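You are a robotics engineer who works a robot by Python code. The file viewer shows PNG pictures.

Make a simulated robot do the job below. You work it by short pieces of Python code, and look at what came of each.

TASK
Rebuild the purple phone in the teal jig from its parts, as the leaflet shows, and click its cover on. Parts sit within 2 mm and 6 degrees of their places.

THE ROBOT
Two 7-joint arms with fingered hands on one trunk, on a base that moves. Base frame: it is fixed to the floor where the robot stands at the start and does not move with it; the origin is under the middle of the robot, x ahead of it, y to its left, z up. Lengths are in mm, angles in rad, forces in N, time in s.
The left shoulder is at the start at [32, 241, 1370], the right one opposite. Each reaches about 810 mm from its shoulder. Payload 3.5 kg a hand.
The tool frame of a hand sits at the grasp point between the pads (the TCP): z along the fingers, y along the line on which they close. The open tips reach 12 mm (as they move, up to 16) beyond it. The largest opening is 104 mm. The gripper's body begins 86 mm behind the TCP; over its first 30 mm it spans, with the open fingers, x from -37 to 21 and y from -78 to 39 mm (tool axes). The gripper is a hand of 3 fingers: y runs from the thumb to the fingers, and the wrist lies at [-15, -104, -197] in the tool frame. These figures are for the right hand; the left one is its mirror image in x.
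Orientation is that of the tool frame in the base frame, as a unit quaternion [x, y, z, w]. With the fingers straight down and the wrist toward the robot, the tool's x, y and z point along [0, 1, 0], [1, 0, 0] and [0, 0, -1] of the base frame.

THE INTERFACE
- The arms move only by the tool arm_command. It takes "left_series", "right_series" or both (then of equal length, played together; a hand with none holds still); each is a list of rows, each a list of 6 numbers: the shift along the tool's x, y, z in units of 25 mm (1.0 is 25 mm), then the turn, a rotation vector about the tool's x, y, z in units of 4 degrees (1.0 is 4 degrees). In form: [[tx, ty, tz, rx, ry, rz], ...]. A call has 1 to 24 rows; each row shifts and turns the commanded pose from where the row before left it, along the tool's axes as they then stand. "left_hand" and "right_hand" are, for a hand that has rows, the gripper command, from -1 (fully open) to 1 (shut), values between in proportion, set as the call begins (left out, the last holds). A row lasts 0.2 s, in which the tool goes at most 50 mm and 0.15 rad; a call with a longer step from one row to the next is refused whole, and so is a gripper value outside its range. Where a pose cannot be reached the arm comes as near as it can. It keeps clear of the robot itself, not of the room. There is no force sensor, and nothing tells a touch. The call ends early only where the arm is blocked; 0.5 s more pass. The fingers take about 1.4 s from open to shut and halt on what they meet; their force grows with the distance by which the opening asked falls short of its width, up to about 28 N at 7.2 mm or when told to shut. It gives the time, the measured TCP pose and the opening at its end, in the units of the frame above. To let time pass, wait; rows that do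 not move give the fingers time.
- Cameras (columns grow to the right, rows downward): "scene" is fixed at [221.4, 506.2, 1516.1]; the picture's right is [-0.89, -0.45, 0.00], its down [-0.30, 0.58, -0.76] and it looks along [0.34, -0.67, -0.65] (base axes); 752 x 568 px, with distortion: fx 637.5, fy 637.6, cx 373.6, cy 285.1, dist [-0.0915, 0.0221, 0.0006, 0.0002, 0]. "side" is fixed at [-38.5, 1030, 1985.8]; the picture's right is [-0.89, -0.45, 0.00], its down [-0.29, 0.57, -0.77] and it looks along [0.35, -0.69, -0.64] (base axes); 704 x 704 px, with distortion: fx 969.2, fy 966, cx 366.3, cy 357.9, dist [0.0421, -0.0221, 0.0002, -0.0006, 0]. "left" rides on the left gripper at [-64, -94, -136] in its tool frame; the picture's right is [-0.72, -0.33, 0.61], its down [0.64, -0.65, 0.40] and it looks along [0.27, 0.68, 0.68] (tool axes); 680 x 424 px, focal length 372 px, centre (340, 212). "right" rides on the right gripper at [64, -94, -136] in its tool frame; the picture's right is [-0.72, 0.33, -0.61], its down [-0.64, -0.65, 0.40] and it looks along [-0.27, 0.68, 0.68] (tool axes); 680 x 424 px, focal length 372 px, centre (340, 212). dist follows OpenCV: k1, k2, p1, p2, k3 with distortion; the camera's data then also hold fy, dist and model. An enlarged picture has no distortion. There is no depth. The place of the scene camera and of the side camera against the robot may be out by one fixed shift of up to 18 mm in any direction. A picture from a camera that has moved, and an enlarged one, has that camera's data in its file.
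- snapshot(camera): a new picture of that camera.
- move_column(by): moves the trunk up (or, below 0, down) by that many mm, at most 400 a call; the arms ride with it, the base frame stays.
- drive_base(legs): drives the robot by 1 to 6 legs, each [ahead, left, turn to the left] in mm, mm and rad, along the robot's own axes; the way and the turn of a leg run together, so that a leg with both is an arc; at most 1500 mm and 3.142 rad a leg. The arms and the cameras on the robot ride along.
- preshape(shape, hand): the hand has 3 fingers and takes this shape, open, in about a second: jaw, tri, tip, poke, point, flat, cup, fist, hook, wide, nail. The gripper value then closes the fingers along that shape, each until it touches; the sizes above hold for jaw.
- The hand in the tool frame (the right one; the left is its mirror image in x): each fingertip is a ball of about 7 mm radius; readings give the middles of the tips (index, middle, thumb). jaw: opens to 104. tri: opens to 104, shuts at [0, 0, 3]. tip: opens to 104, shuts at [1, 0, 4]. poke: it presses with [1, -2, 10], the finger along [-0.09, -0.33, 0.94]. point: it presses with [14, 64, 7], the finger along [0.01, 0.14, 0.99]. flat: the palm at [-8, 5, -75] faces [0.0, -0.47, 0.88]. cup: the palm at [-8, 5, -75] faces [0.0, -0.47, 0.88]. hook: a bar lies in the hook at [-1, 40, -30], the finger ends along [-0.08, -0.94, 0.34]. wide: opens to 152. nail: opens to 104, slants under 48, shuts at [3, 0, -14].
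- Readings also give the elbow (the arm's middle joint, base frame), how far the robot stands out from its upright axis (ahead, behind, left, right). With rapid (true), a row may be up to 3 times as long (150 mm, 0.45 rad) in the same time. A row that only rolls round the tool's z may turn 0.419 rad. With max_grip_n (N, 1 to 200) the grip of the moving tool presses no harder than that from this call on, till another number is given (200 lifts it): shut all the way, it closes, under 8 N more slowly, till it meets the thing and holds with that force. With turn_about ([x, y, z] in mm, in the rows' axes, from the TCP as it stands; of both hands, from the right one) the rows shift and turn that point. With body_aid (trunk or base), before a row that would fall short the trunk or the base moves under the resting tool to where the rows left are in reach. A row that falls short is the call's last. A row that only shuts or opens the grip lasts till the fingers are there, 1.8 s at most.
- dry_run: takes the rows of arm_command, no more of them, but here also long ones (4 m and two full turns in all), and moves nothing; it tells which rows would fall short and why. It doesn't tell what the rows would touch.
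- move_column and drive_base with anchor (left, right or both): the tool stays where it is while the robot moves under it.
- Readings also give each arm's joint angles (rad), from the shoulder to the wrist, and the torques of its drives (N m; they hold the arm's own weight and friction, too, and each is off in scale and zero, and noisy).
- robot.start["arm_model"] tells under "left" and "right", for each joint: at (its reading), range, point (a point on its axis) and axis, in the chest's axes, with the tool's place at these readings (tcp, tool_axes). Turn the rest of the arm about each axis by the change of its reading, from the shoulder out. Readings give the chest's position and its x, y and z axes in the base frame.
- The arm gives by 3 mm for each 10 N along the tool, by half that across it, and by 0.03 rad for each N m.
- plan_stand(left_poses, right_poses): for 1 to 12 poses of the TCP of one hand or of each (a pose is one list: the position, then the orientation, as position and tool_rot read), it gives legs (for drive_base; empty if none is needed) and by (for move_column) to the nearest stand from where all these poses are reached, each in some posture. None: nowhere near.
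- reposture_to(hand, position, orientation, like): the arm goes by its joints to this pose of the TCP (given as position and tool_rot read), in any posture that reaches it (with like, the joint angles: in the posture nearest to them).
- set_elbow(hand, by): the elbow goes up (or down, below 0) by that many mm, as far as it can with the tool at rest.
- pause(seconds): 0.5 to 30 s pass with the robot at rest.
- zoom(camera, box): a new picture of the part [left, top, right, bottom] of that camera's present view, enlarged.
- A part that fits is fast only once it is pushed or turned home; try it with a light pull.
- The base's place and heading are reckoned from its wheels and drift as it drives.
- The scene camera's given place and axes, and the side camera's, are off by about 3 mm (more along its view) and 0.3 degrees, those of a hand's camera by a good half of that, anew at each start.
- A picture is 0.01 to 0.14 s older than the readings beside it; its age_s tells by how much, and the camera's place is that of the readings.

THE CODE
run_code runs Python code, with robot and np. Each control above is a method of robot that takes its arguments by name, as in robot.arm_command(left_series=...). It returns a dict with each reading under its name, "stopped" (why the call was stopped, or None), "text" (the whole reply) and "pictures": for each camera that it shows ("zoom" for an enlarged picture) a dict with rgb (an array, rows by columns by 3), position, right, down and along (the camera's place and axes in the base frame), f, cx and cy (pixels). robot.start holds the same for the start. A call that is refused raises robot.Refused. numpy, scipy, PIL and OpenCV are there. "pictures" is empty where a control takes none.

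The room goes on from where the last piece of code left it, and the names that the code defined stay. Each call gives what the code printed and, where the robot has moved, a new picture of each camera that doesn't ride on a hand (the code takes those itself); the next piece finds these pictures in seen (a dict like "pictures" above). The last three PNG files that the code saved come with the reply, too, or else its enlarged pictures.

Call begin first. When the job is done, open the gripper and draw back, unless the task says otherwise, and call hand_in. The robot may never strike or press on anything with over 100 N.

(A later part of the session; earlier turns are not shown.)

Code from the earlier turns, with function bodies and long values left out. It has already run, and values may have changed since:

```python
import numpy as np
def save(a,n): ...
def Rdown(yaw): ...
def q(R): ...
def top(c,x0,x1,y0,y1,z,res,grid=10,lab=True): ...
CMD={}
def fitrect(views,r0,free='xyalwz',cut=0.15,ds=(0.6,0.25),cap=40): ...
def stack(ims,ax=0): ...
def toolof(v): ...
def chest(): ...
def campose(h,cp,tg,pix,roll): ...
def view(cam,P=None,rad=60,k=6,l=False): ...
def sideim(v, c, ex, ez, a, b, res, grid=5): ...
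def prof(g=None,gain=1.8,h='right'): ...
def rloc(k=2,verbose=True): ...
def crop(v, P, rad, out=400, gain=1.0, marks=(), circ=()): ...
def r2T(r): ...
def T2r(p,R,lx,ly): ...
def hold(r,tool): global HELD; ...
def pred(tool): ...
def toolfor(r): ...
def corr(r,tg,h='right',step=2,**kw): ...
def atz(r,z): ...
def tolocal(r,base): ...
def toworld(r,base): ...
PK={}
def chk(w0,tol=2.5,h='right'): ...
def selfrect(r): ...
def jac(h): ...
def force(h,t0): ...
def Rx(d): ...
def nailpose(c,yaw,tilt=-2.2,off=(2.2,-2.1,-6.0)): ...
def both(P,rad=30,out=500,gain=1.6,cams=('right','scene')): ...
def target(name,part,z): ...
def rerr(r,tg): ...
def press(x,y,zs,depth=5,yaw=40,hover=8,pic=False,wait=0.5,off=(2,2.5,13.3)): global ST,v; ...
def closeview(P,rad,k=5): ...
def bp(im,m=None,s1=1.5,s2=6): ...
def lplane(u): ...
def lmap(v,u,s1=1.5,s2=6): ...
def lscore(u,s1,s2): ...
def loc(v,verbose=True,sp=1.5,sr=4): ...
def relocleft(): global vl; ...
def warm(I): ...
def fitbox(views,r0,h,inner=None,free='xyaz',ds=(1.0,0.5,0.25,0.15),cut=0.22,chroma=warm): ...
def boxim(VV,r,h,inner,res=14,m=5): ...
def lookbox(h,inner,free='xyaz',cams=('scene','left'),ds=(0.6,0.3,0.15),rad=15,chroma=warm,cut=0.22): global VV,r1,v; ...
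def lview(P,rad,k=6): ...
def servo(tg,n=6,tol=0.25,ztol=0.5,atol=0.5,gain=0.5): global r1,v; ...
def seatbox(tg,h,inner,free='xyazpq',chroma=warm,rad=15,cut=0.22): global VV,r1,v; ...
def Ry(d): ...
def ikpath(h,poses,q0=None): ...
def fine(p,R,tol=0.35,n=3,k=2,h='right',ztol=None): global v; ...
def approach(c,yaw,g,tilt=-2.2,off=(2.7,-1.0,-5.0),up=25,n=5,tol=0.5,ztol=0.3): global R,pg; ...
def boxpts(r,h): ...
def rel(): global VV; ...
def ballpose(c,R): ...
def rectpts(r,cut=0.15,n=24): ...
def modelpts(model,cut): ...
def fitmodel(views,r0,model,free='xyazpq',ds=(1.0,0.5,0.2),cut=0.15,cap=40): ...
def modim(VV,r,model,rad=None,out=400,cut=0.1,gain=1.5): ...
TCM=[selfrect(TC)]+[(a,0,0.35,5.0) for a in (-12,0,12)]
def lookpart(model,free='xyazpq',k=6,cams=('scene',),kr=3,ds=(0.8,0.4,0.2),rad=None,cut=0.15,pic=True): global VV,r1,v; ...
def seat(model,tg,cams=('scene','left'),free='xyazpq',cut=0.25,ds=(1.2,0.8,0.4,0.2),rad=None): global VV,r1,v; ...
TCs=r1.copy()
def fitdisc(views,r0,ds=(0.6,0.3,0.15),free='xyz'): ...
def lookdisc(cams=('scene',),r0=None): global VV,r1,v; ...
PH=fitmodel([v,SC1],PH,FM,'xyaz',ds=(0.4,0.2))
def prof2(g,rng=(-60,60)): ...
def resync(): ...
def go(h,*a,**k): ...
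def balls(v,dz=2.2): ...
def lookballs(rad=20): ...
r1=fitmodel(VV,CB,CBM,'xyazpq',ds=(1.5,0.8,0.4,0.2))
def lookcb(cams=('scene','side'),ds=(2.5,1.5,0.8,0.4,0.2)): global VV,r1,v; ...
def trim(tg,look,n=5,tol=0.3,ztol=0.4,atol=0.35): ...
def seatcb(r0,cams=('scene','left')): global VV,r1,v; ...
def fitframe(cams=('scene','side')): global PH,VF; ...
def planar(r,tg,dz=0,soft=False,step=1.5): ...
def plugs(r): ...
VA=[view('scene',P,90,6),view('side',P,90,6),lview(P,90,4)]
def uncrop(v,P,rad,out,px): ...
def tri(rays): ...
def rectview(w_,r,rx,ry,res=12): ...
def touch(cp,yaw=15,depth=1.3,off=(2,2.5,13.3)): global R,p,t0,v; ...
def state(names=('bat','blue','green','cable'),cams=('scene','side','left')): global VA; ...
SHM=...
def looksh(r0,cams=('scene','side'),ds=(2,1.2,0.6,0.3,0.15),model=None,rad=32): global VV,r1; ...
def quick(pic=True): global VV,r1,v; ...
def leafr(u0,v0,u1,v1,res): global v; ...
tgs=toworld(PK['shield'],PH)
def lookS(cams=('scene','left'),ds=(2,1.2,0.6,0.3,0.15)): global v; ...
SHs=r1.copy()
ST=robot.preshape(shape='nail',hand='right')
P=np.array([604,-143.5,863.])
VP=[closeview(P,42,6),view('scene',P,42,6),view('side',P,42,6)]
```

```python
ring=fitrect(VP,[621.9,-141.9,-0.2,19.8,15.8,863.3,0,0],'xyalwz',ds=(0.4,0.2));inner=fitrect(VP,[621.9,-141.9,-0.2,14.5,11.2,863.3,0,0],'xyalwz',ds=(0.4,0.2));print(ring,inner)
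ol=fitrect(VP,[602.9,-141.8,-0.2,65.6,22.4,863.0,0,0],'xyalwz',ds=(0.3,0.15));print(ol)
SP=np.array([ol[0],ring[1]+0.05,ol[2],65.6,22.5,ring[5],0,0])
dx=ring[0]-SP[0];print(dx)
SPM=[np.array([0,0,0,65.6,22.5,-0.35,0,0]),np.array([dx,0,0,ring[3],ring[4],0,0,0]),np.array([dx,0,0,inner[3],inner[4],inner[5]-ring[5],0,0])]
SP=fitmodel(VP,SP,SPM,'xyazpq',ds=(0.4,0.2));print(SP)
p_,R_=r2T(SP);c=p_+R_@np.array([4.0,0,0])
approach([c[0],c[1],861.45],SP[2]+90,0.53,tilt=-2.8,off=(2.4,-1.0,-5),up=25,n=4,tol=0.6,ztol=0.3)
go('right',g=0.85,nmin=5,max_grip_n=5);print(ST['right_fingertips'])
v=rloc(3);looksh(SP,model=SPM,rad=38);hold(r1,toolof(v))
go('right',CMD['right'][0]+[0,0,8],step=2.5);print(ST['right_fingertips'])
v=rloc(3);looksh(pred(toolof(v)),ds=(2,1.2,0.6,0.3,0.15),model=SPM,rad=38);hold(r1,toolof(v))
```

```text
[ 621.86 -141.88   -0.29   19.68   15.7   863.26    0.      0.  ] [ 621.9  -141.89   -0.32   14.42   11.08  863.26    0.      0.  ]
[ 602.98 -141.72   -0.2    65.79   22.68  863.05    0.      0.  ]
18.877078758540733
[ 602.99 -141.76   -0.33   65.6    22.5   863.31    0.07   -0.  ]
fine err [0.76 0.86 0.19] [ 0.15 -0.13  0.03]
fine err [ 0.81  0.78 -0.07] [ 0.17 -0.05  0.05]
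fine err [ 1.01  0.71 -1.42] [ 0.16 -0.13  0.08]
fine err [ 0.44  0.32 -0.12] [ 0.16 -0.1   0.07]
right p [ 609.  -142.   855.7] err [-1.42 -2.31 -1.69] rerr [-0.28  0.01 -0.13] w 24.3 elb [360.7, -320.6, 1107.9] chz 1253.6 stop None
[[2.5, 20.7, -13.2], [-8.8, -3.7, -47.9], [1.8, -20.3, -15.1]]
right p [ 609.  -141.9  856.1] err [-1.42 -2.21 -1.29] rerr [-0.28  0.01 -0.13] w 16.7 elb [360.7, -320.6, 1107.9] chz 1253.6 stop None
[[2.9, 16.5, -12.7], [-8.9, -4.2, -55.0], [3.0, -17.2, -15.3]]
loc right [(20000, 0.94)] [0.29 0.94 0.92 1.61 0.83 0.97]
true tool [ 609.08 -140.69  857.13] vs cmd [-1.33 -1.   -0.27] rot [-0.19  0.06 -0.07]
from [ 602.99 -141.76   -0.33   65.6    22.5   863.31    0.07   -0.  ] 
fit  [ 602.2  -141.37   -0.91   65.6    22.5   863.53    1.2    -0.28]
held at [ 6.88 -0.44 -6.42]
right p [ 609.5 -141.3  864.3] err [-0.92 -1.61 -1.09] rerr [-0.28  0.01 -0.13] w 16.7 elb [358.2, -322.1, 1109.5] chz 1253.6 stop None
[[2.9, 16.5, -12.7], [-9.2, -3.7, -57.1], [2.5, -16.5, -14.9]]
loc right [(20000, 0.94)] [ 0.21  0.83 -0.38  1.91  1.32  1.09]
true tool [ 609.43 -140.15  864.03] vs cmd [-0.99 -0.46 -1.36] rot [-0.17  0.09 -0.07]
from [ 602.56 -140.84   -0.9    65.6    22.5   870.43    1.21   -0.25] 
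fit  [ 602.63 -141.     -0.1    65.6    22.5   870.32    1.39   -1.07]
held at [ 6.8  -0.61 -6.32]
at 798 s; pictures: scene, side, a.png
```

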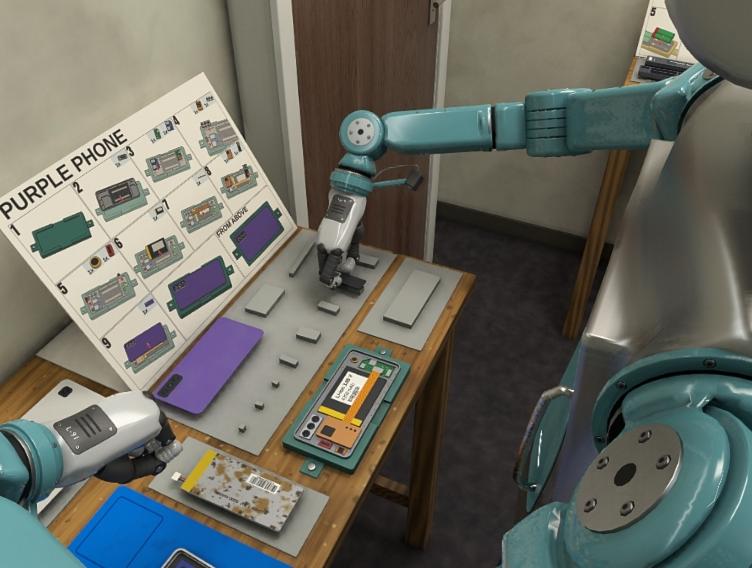

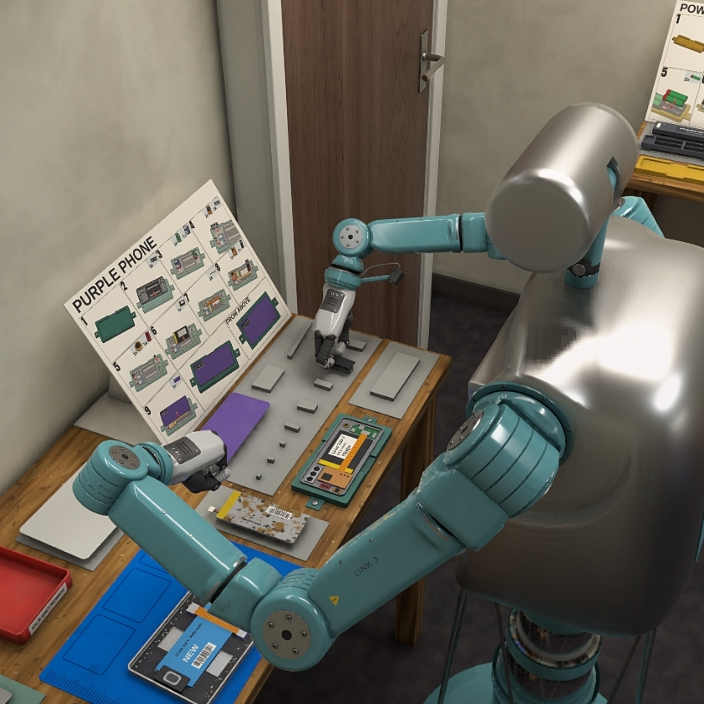

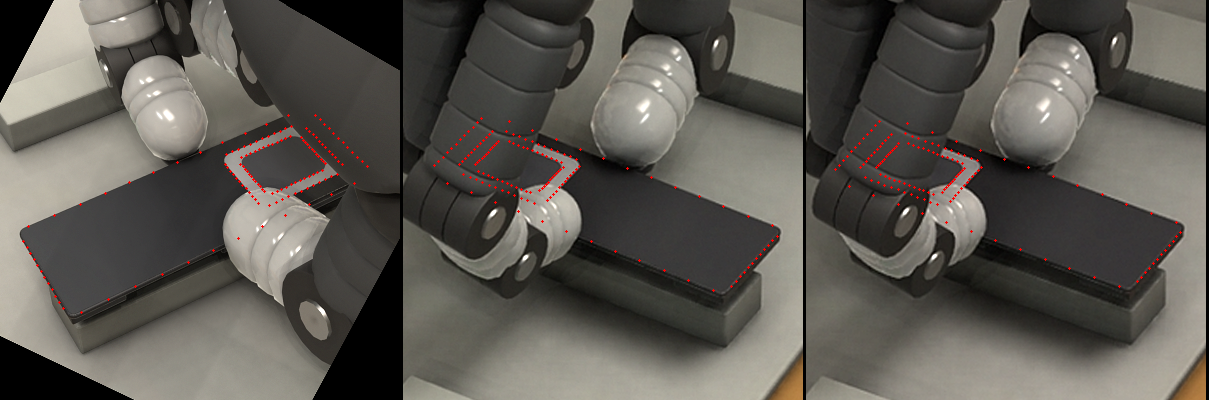

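```python
resync();fitframe()
PK['speaker']=np.array([0,-65.9,0,65.6,22.5,0.1,0,0])
tgp=toworld(PK['speaker'],PH);print(tgp)
pt,Rt=toolfor(atz(tgp,875))
go('right',CMD['right'][0]+[0,0,28],step=8,v=False)
go('right',pt+[0,0,22],Rt,step=20,v=False)
go('right',pt,Rt,step=8)
def lookP(cams=('scene','left'),ds=(1.5,1.0,0.6,0.3,0.15)):
    global v
    v=rloc(3,False);looksh(pred(toolof(v)),cams=cams,ds=ds,model=SPM,rad=38)
lookP();hold(r1,toolof(v))
corr(r1,atz(tgp,869.5),step=3,v=False)
print(trim(atz(tgp,868.5),lookP,n=4,tol=0.35,ztol=0.7,atol=0.5))
```

```text
frame [483.76  58.21   2.59  76.67 163.65 864.4    0.     0.  ] was [483.74  58.21   2.59  76.67 163.65 864.4    0.     0.  ]
[486.74  -7.63   2.59  65.6   22.5  864.5    0.     0.  ]
right p [491.   -8.3 867.6] err [-2.38 -1.68 -0.96] rerr [0.16 0.09 0.38] w 16.7 elb [339.4, -327.7, 1089.7] chz 1252.2 stop None
loc left [(20000, 0.81)] [-0.23 -2.82 -2.85 -5.08  2.58  5.61]
from [485.62  -9.23   2.93  65.6   22.5  875.19   0.07   0.14] 
fit  [485.72  -9.3    3.12  65.6   22.5  875.17   0.02   0.34]
held at [ 6.7  -0.69 -6.3 ]
corr [ 1.01  1.68 -5.67] [-0.02 -0.34 -0.53]
loc left [(20000, 0.82)] [-0.28 -2.8  -2.88 -5.11  2.5   5.69]
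from [486.71  -7.47   2.59  65.6   22.5  869.97  -0.42   0.21] 
fit  [486.7   -7.43   2.55  65.6   22.5  869.94  -0.31   0.19]
held at [ 6.71 -0.66 -6.27]
0 err [ 0.04 -0.19 -1.44] [ 0.31 -0.19  0.03]
loc left [(20000, 0.83)] [-0.33 -2.82 -2.86 -5.13  2.34  5.73]
from [486.67  -7.49   2.57  65.6   22.5  868.84  -0.34   0.14] 
fit  [486.71  -7.48   2.69  65.6   22.5  868.81  -0.47   0.2 ]
held at [ 6.67 -0.65 -6.23]
1 err [ 0.03 -0.15 -0.31] [ 0.47 -0.2  -0.1 ]
True
at 804 s; pictures: scene, side, a.png
```

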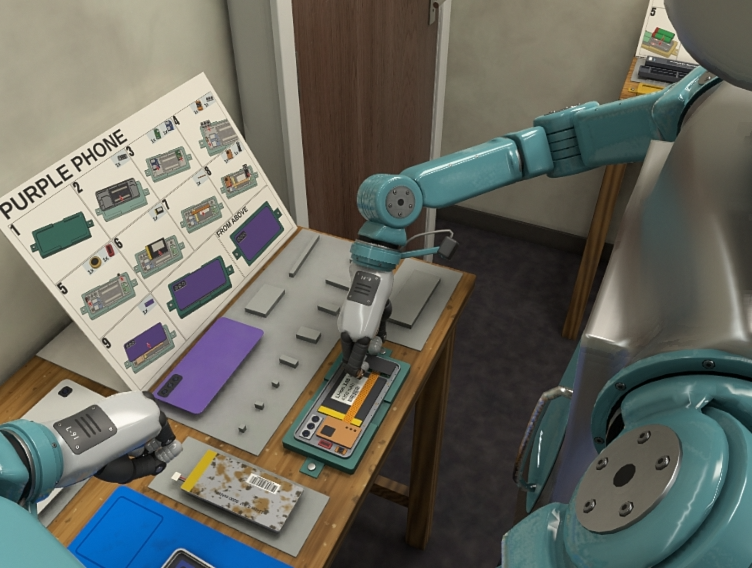

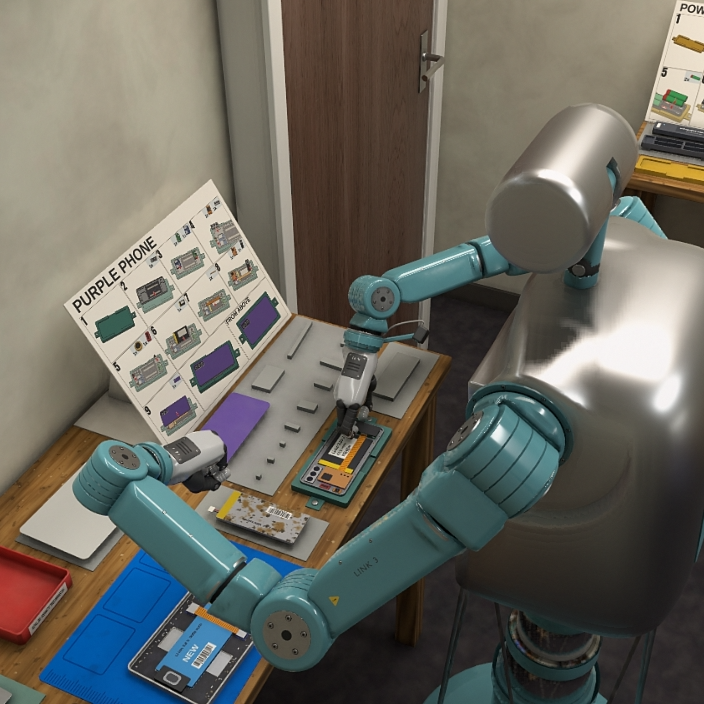

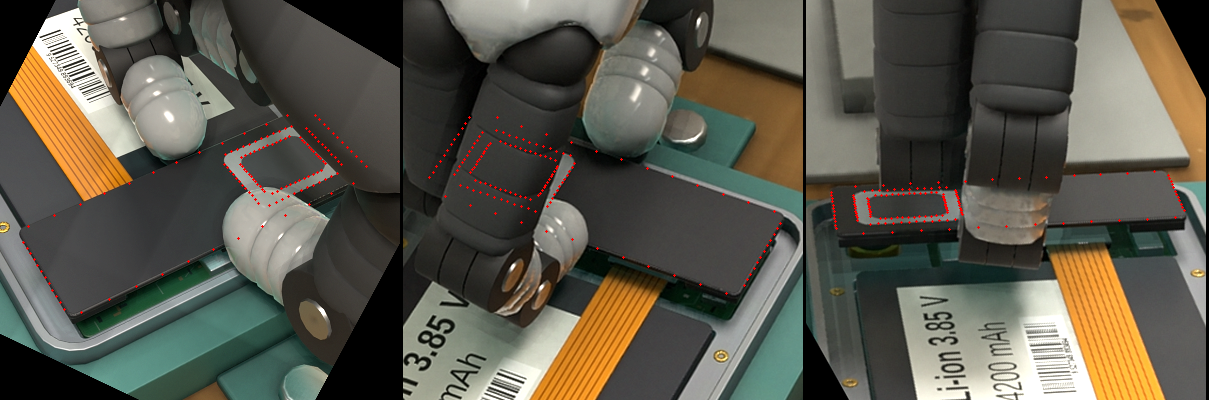

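```python
t0=np.array(ST['right_joint torques'])
for dz in (-1.8,-0.9):
    e=tgp[:2]-r1[:2]
    go('right',CMD['right'][0]+np.r_[e*0.5,dz],step=1,v=False)
    lookP(ds=(1.2,0.6,0.3,0.15));hold(r1,toolof(v));print('local',tolocal(r1,PH),'F',force('right',t0),ST['right_fingertips'][0],ST['right_fingertips'][2])
    if r1[5]<866.3: break
```

```text
loc left [(20000, 0.83)] [-0.37 -2.78 -2.88 -5.19  2.25  5.71]
from [486.65  -7.5    2.71  65.6   22.5  866.67  -0.45   0.16] 
fit  [486.65  -7.45   2.59  65.6   22.5  866.67  -0.37   0.18]
held at [ 6.68 -0.61 -6.24]
local [ -0.08 -65.72   0.01  65.6   22.5    2.27  -0.36   0.2 ] F [ 0.1  -0.48  0.59] [2.9, 16.5, -12.7] [2.5, -16.5, -14.9]
loc left [(20000, 0.82)] [-0.24 -2.8  -2.93 -5.23  2.4   5.63]
from [486.68  -7.41   2.57  65.6   22.5  866.48  -0.36   0.12] 
fit  [486.69  -7.38   2.61  65.6   22.5  866.53  -0.83   0.09]
held at [ 6.67 -0.57 -6.29]
local [ -0.04 -65.65   0.02  65.6   22.5    2.13  -0.82   0.12] F [-1.05 -1.29  3.71] [2.9, 16.5, -12.7] [2.5, -16.5, -14.9]
at 805 s; pictures: scene, side, a.png
```

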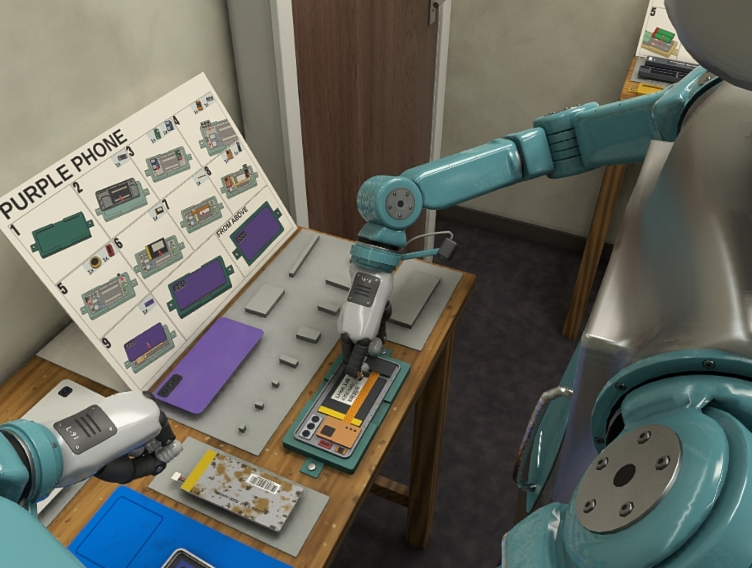

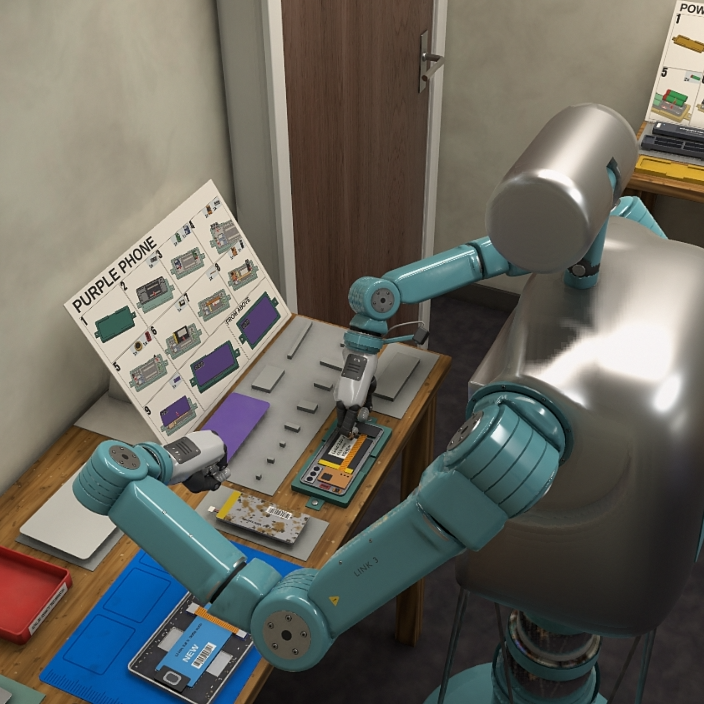

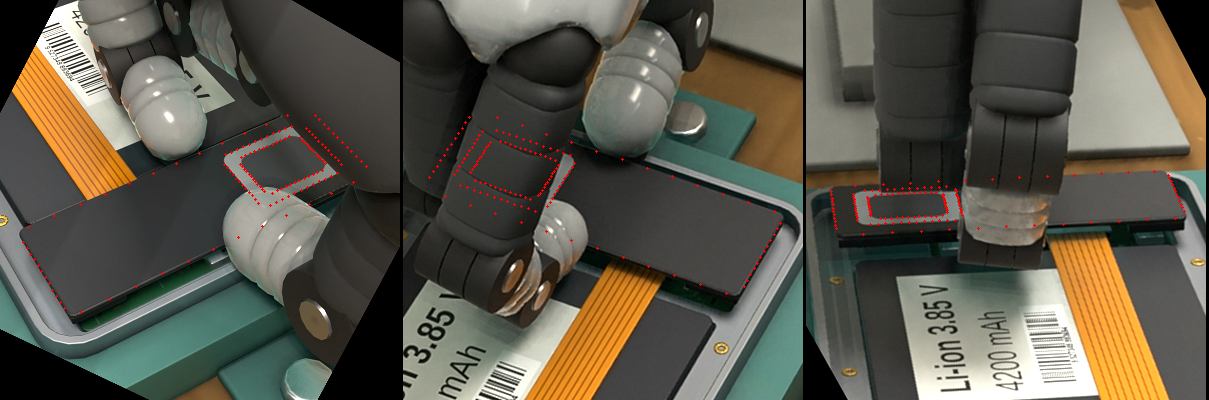

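```python
go('right',CMD['right'][0]+[0,0,0.6],v=False)
lookP(ds=(0.6,0.3,0.15));print('local',tolocal(r1,PH),'F',force('right',t0))
go('right',g=0.55,nmin=3)
v=rloc(3,False);resync();looksh(tgp,cams=('scene','left','side'),ds=(2.5,1.5,0.8,0.4,0.2),model=SPM,rad=38);fitframe();print(tolocal(r1,PH))
```

```text
loc left [(20000, 0.82)] [-0.28 -2.78 -2.9  -5.25  2.35  5.72]
from [486.64  -7.41   2.6   65.6   22.5  866.51  -0.9    0.24] 
fit  [486.62  -7.43   2.63  65.6   22.5  866.55  -0.86   0.22]
local [ -0.11 -65.7    0.05  65.6   22.5    2.15  -0.85   0.26] F [ 0.84  1.69 -0.66]
right p [491.8  -7.8 859.8] err [-2.74 -2.54 -0.01] rerr [-0.37  0.14  0.33] w 22.8 elb [336.4, -325.8, 1087.6] chz 1252.2 stop None
loc left [(20000, 0.84)] [-0.32 -2.82 -2.88 -5.19  2.27  5.66]
from [486.74  -7.63   2.59  65.6   22.5  864.5    0.     0.  ] 
fit  [486.86  -7.23   1.92  65.6   22.5  864.49  -0.15   0.12]
frame [483.77  58.23   2.6   76.67 163.65 864.4    0.     0.  ] was [483.76  58.21   2.59  76.67 163.65 864.4    0.     0.  ]
[  0.12 -65.54  -0.67  65.6   22.5    0.09  -0.14   0.13]
at 807 s; pictures: scene, side, a.png
```

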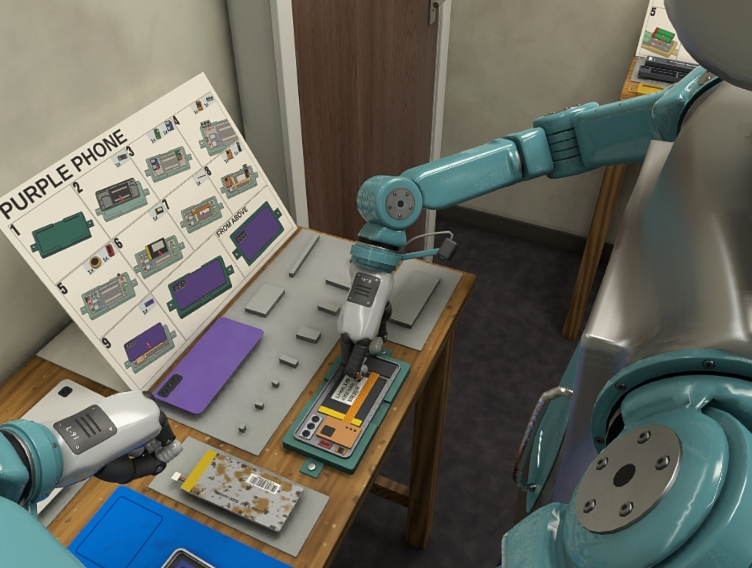

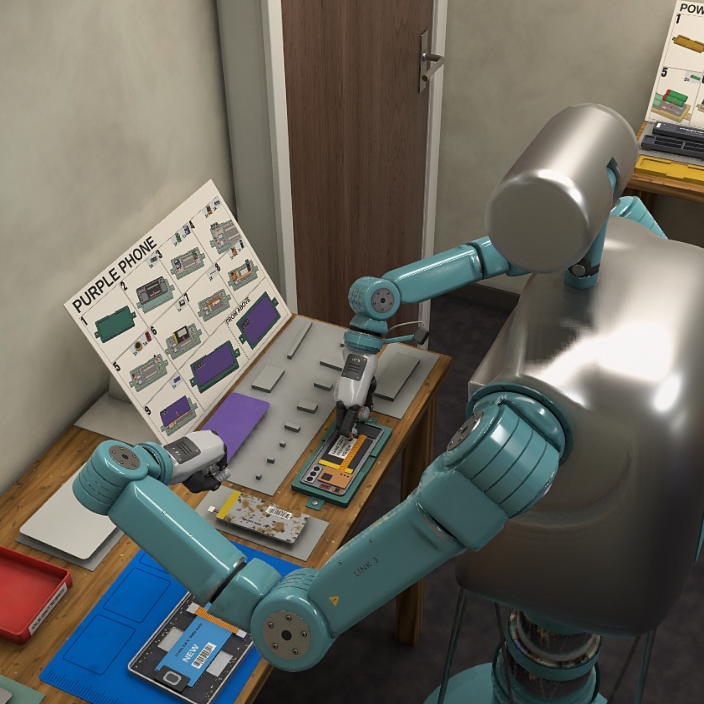

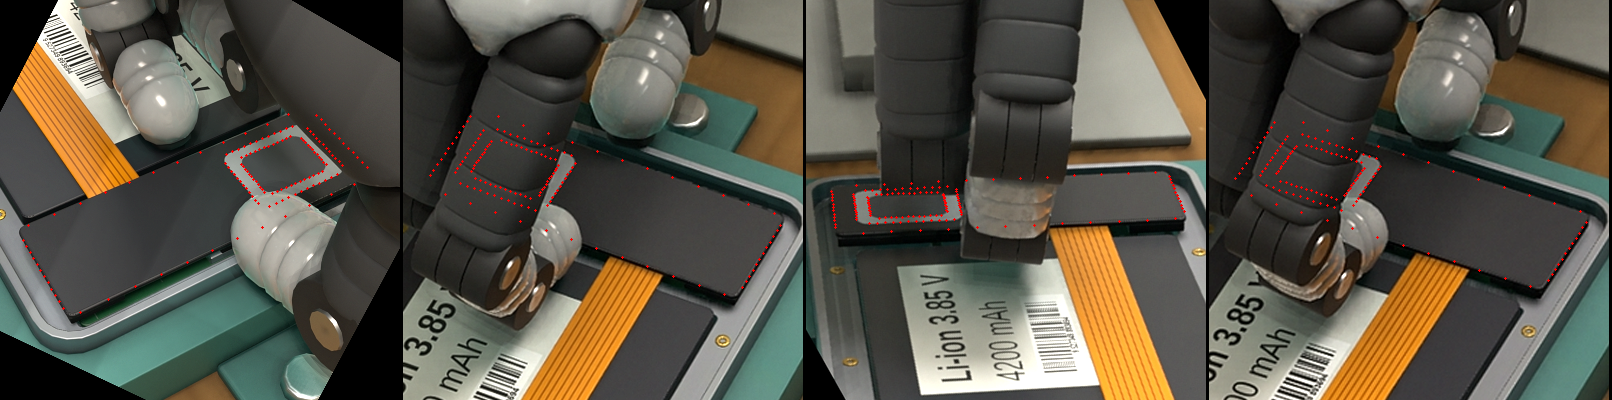

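```python
SPs=r1.copy()
go('right',CMD['right'][0]+[0,0,8],step=2,v=False)
go('right',CMD['right'][0]+[0,0,35],step=12,v=False)
ST=robot.preshape(shape='poke',hand='right')
press(SPs[0]+1,SPs[1],864.2,depth=4.5,yaw=40)
go('right',CMD['right'][0]+[0,0,25],step=10,v=False)
go('right',[540,-95,925],Rdown(40),step=25,v=False)
v=rloc(3,False);resync();looksh(SPs,cams=('scene','left','side'),ds=(0.8,0.4,0.2),model=SPM,rad=38);fitframe();print(tolocal(r1,PH));SPs=r1.copy()
s=state(('bat','cable'))
for nm,r0,m in (('shield',SHs,SHM),('speaker',SPs,SPM),('tcam',TCs,TCM)):
    r=fitmodel(VA,r0,m,'xyaz',ds=(0.8,0.4,0.2));print(nm,tolocal(r,PH))
save(stack([top(w_,PH[0]-48,PH[0]+48,PH[1]-90,PH[1]+90,863,7) for w_ in VA[:2]],0),'b.png')
```

```text
press at 487.85816786585394 -7.2283448962121835 tool-contact [ 0.97 -0.03 -0.92] F [-0.69 -2.    6.96] [2.0, -2.3, 1.4]
loc left [(20000, 0.84)] [-0.24 -2.9  -2.83 -5.1   2.53  5.58]
from [486.86  -7.23   1.92  65.6   22.5  864.49  -0.15   0.12] 
fit  [486.72  -7.46   1.79  65.6   22.5  864.69  -0.24   0.08]
frame [483.72  58.3    2.56  76.67 163.65 864.4    0.     0.  ] was [483.77  58.23   2.6   76.67 163.65 864.4    0.     0.  ]
[  0.06 -65.83  -0.77  65.6   22.5    0.28  -0.24   0.09]
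frame [483.7   58.27   2.56  76.67 163.65 864.4    0.     0.  ] was [483.72  58.3    2.56  76.67 163.65 864.4    0.     0.  ]
bat [-0.21 -9.22  0.16]
cable [-11.94  -6.59  -0.05]
shield [-10.73  51.08  -0.53  47.8   31.9    0.22  -0.01   0.13]
speaker [  0.04 -65.88  -0.64  65.6   22.5    0.25  -0.24   0.09]
tcam [ 24.62  57.74 -90.07  35.54  14.69  -1.96  -0.37  -0.4 ]
at 820 s; pictures: scene, side, a.png, b.png
```

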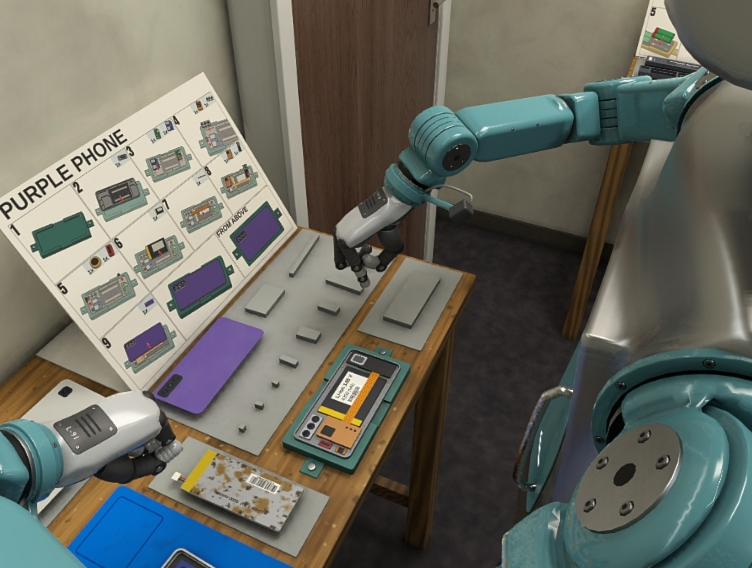

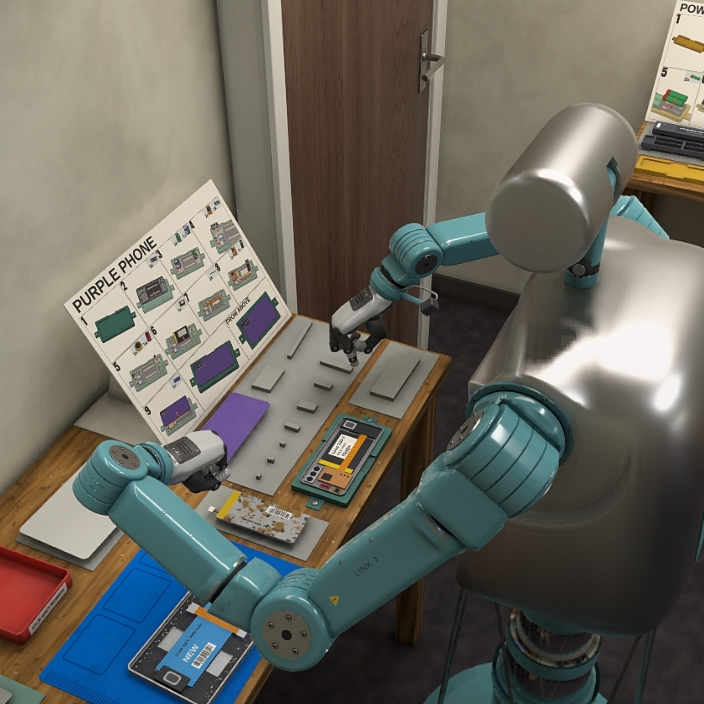

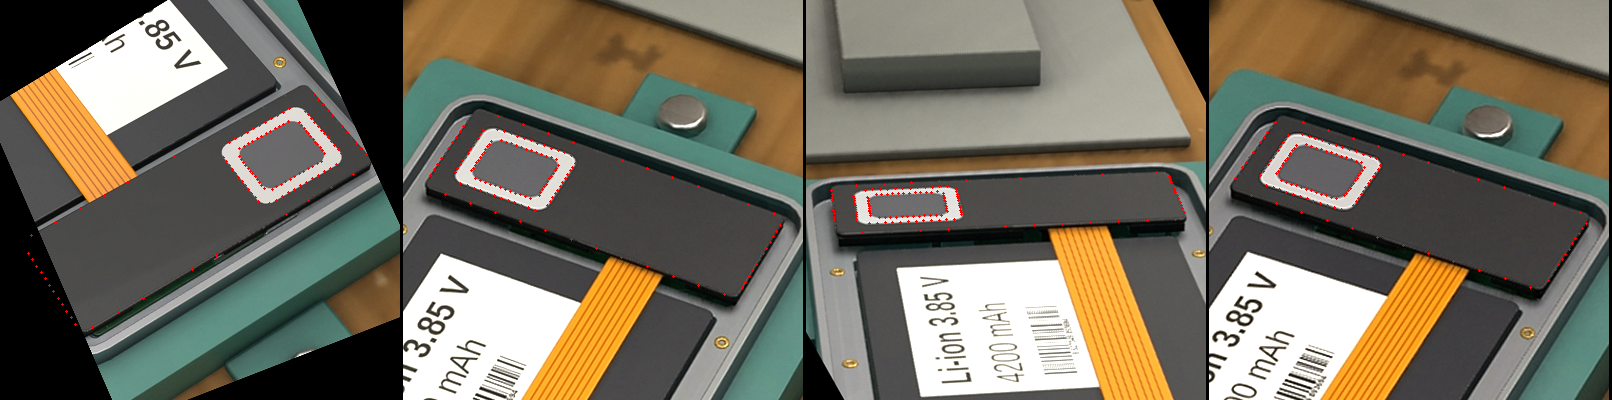

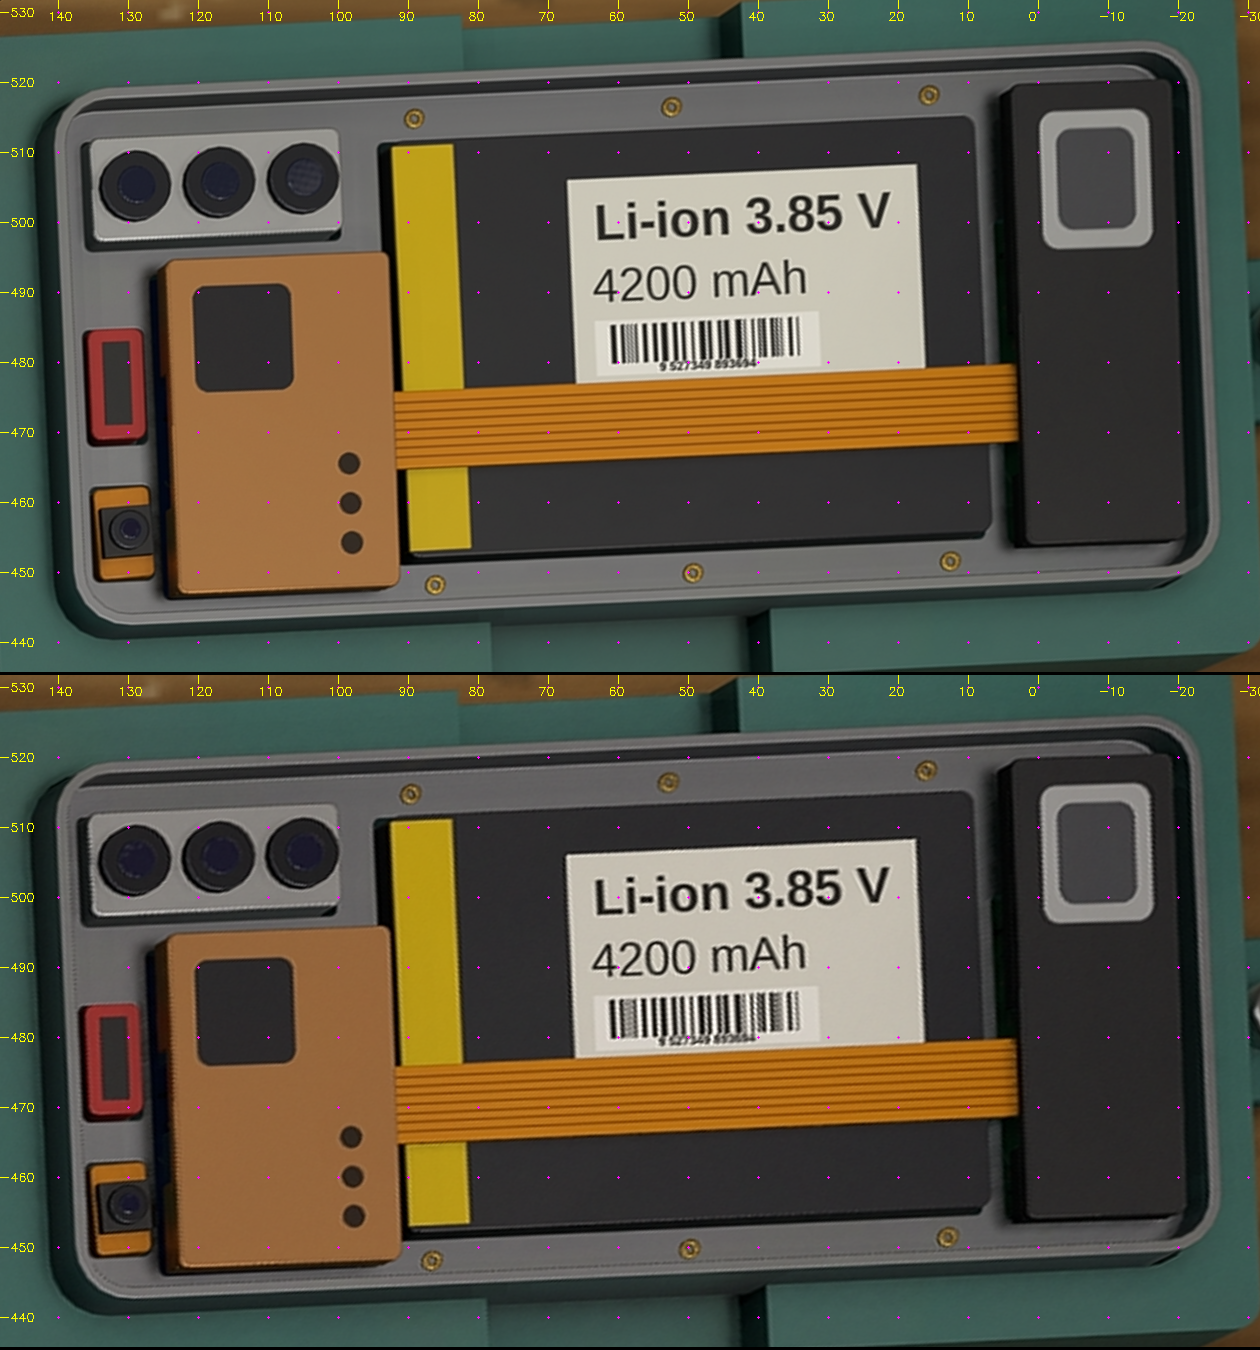

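```python
go('right',[640,20,935],Rdown(15),step=28,v=False)
v=rloc(3);resync()
P=np.array([690,91,862.])
VCv=[closeview(P,100,4),view('scene',P,95,6),view('side',P,95,6)]
save(stack([top(w_,640,745,-2,184,862,7) for w_ in VCv[:2]],0),'a.png')
Rl=Rdown(0)@Rx(42);pl=np.array([610,40,905.])
print(pl+Rl@np.array([64,-94,-136]),pl+Rl@np.array([-15,-104,-197]))
ikpath('right',[(pl,Rl)])
```

```text
loc right [(19973, 0.99), (6000, 0.98)] [ 0.64 -0.52  0.85  1.32  1.46  0.68]
true tool [638.37  18.33 934.34] vs cmd [-1.63 -1.67 -0.66] rot [-0.04  0.31 -0.26]
[ 631.15  104.   1068.97] [ 664.53   25.   1120.99]
[610.  40. 905.] True True [ 1.2  -0.01 -0.99  0.79  0.9  -1.68  0.65] elbow [ 427.89 -125.11 1130.68] wrist [ 664.09   24.79 1121.51]
at 822 s; pictures: scene, side, a.png
```

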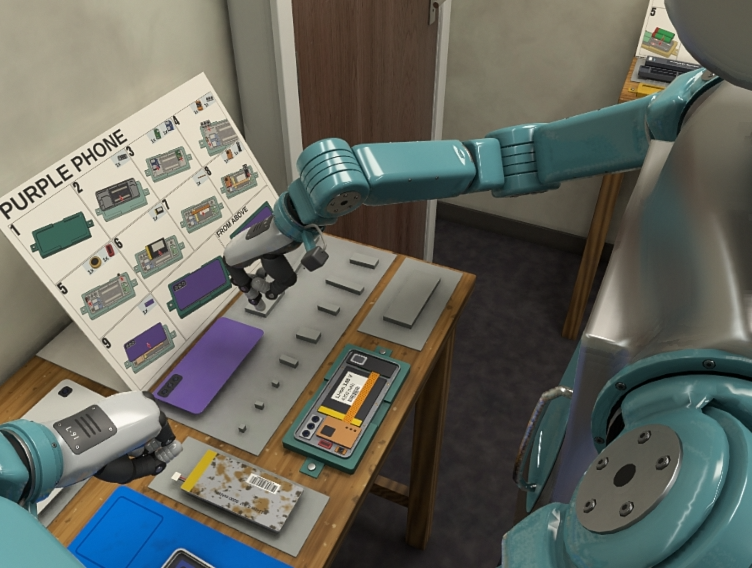

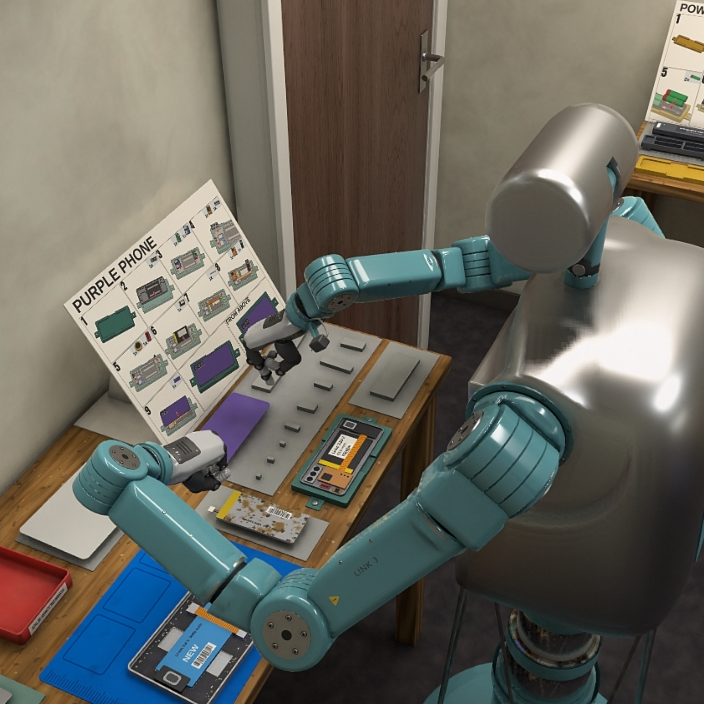

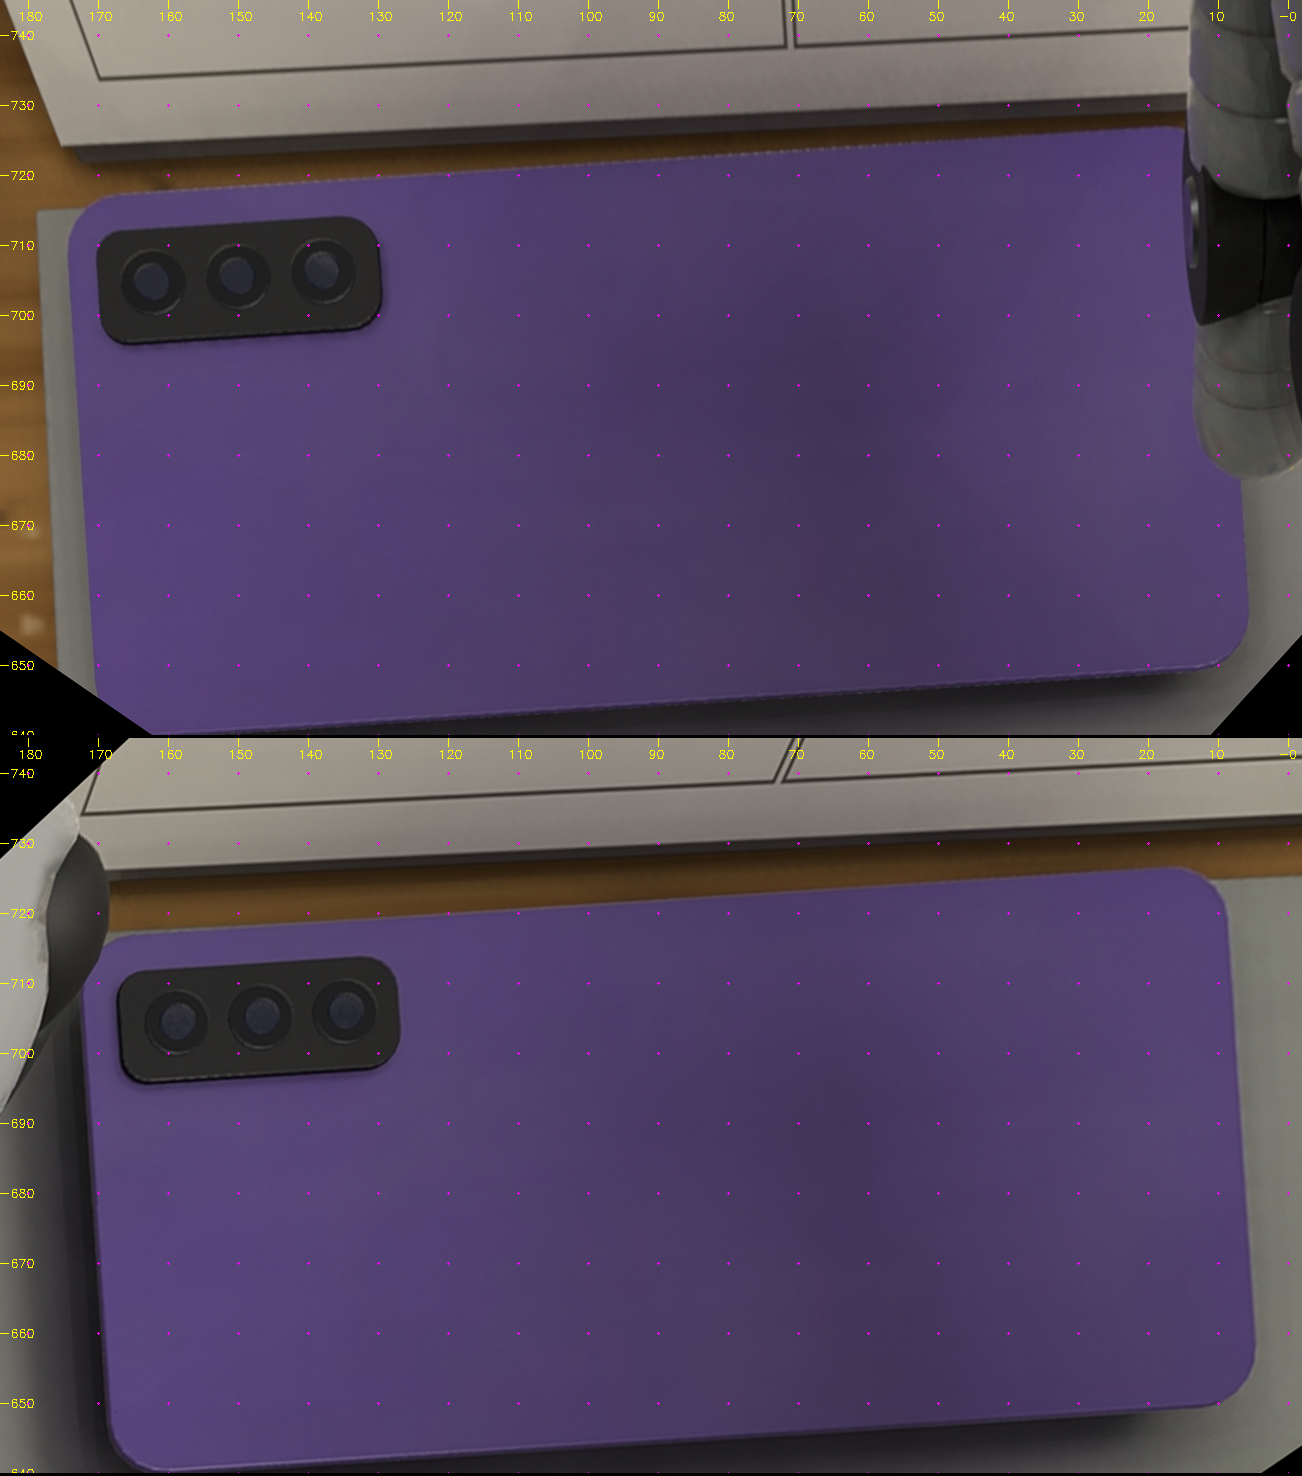

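```python
CV=fitrect(VCv,[683.5,88.8,3.7,76.7,163.7,862.7,0,0],'xyalwzpq',cut=0.08,ds=(1.0,0.5,0.25,0.12));print(CV)
bump=fitrect(VCv,[705,148.3,3.7,16.3,40,864,0,0],'xyalwz',cut=0.25,ds=(0.8,0.4,0.2));print(bump,tolocal(bump,CV))
ims=[]
for Q in ([646.2,70,862.5],[652,9,862.5],[680,170.5,862.5]):
    ims.append(stack([crop(w_,Q,9,400,2.2) for w_ in [closeview(np.array(Q),11,6),view('scene',Q,11,6),view('side',Q,11,6)]],1))
save(stack(ims,0),'a.png')
```

```text
[682.07  89.74   3.74  76.95 163.5  863.99   0.06   0.09]
[702.69 148.65   3.76  16.34  40.08 864.65   0.     0.  ] [24.42 57.44  0.02 16.34 40.08  0.63 -0.07 -0.08]
at 822 s; pictures: a.png
```

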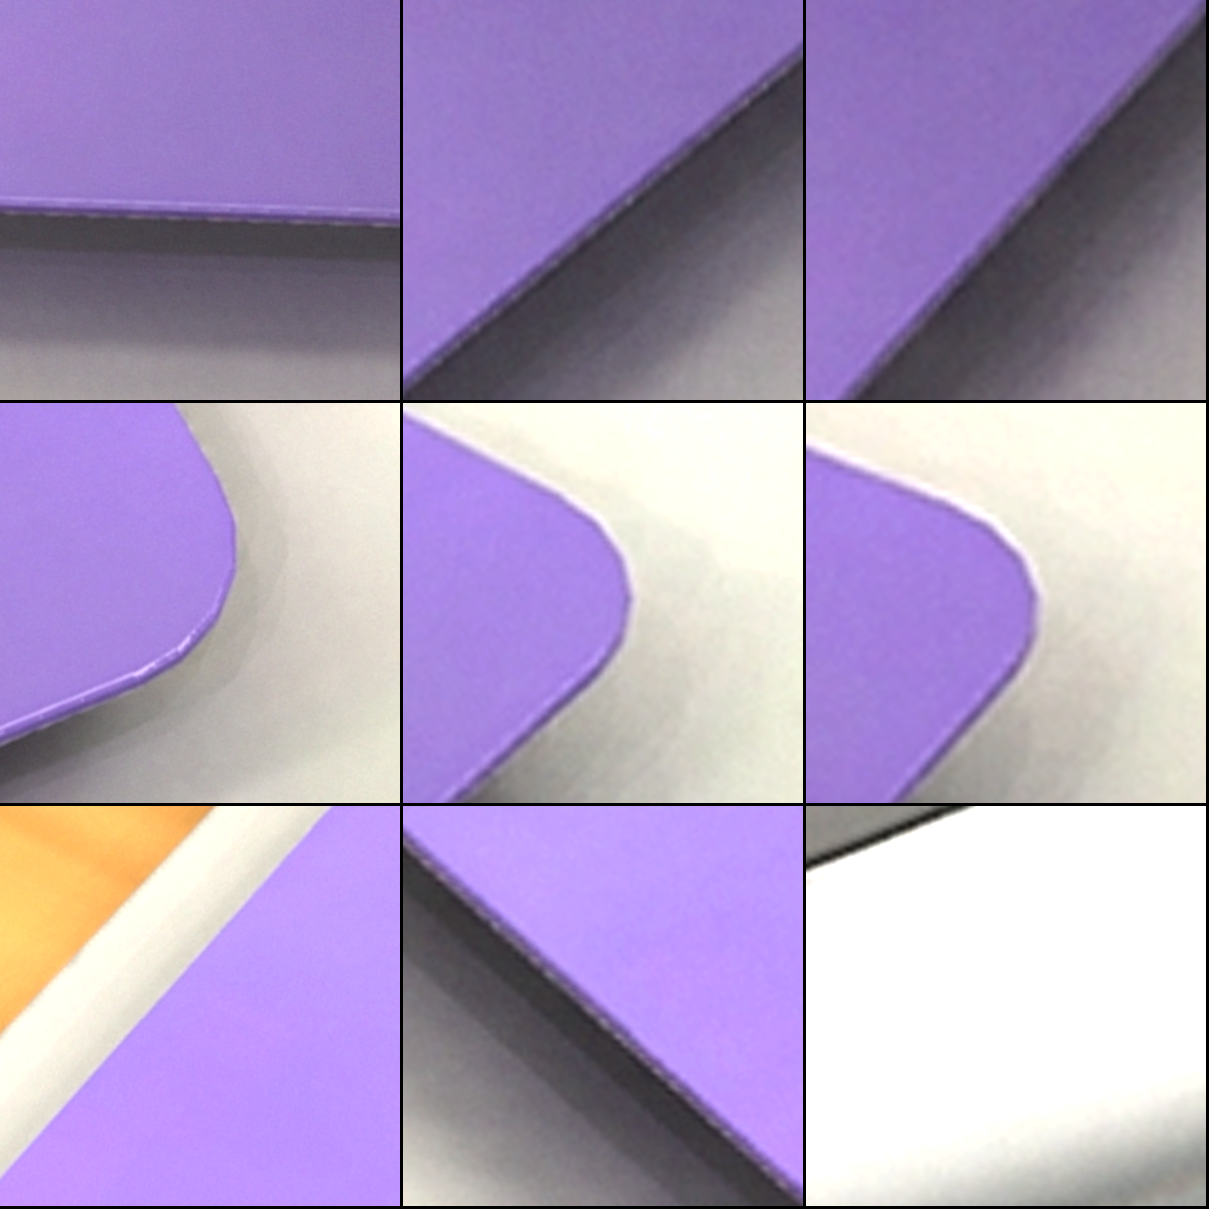

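```python
Rl=Rdown(45)@Rx(-55);pl=np.array([640,-15,918.])
print(pl+Rl@np.array([64,-94,-136]),pl+Rl@np.array([-15,-104,-197]))
ikpath('right',[([640,-15,950],Rdown(45)),(pl+[0,0,30],Rl),(pl,Rl)])
go('right',[640,-15,950],Rdown(45),step=25,v=False)
go('right',pl+[0,0,30],Rl,step=25,v=False)
go('right',pl,Rl,step=10)
try:
    v=rloc(3)
except Exception as e: print(e)
Q=np.array([660,45,860.])
wl=closeview(Q,70,6);wl0=wl
save(stack([crop(wl,Q,55,1300,2.4)[450:900],stack([crop(wl,[648,20,860],14,650,2.6),crop(wl,[700,10,860],22,650,2.6)],1)],0),'a.png')
```

```text
[477.85 -86.64 919.01] [ 494.32 -181.89  945.8 ]
[640. -15. 950.] True True [ 1.06  0.57 -1.03  1.62  1.02 -1.11  0.09] elbow [ 378.92 -293.96 1110.08] wrist [ 576.8   -99.51 1147.21]
[640. -15. 948.] True True [ 0.76  0.82 -1.23  1.63  1.01  0.35 -0.06] elbow [ 297.71 -353.47 1077.99] wrist [ 494.02 -182.21  975.62]
[640. -15. 918.] True True [ 0.76  0.78 -1.3   1.52  0.95  0.44 -0.01] elbow [ 302.32 -343.31 1070.57] wrist [ 494.08 -182.24  945.56]
right p [641.1 -14.7 916.8] err [ 1.1  0.3 -1.2] rerr [-0.34 -0.2   0.29] w 0.1 elb [299.1, -341.6, 1068.0] chz 1252.2 stop None
loc right [(20000, 0.82), (6000, 0.95)] [-2.21 -1.5  -0.28  2.91  1.42  3.18]
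true tool [638.67 -15.69 916.49] vs cmd [-1.33 -0.69 -1.51] rot [-0.18 -0.12  0.47]
at 827 s; pictures: scene, side, a.png
```

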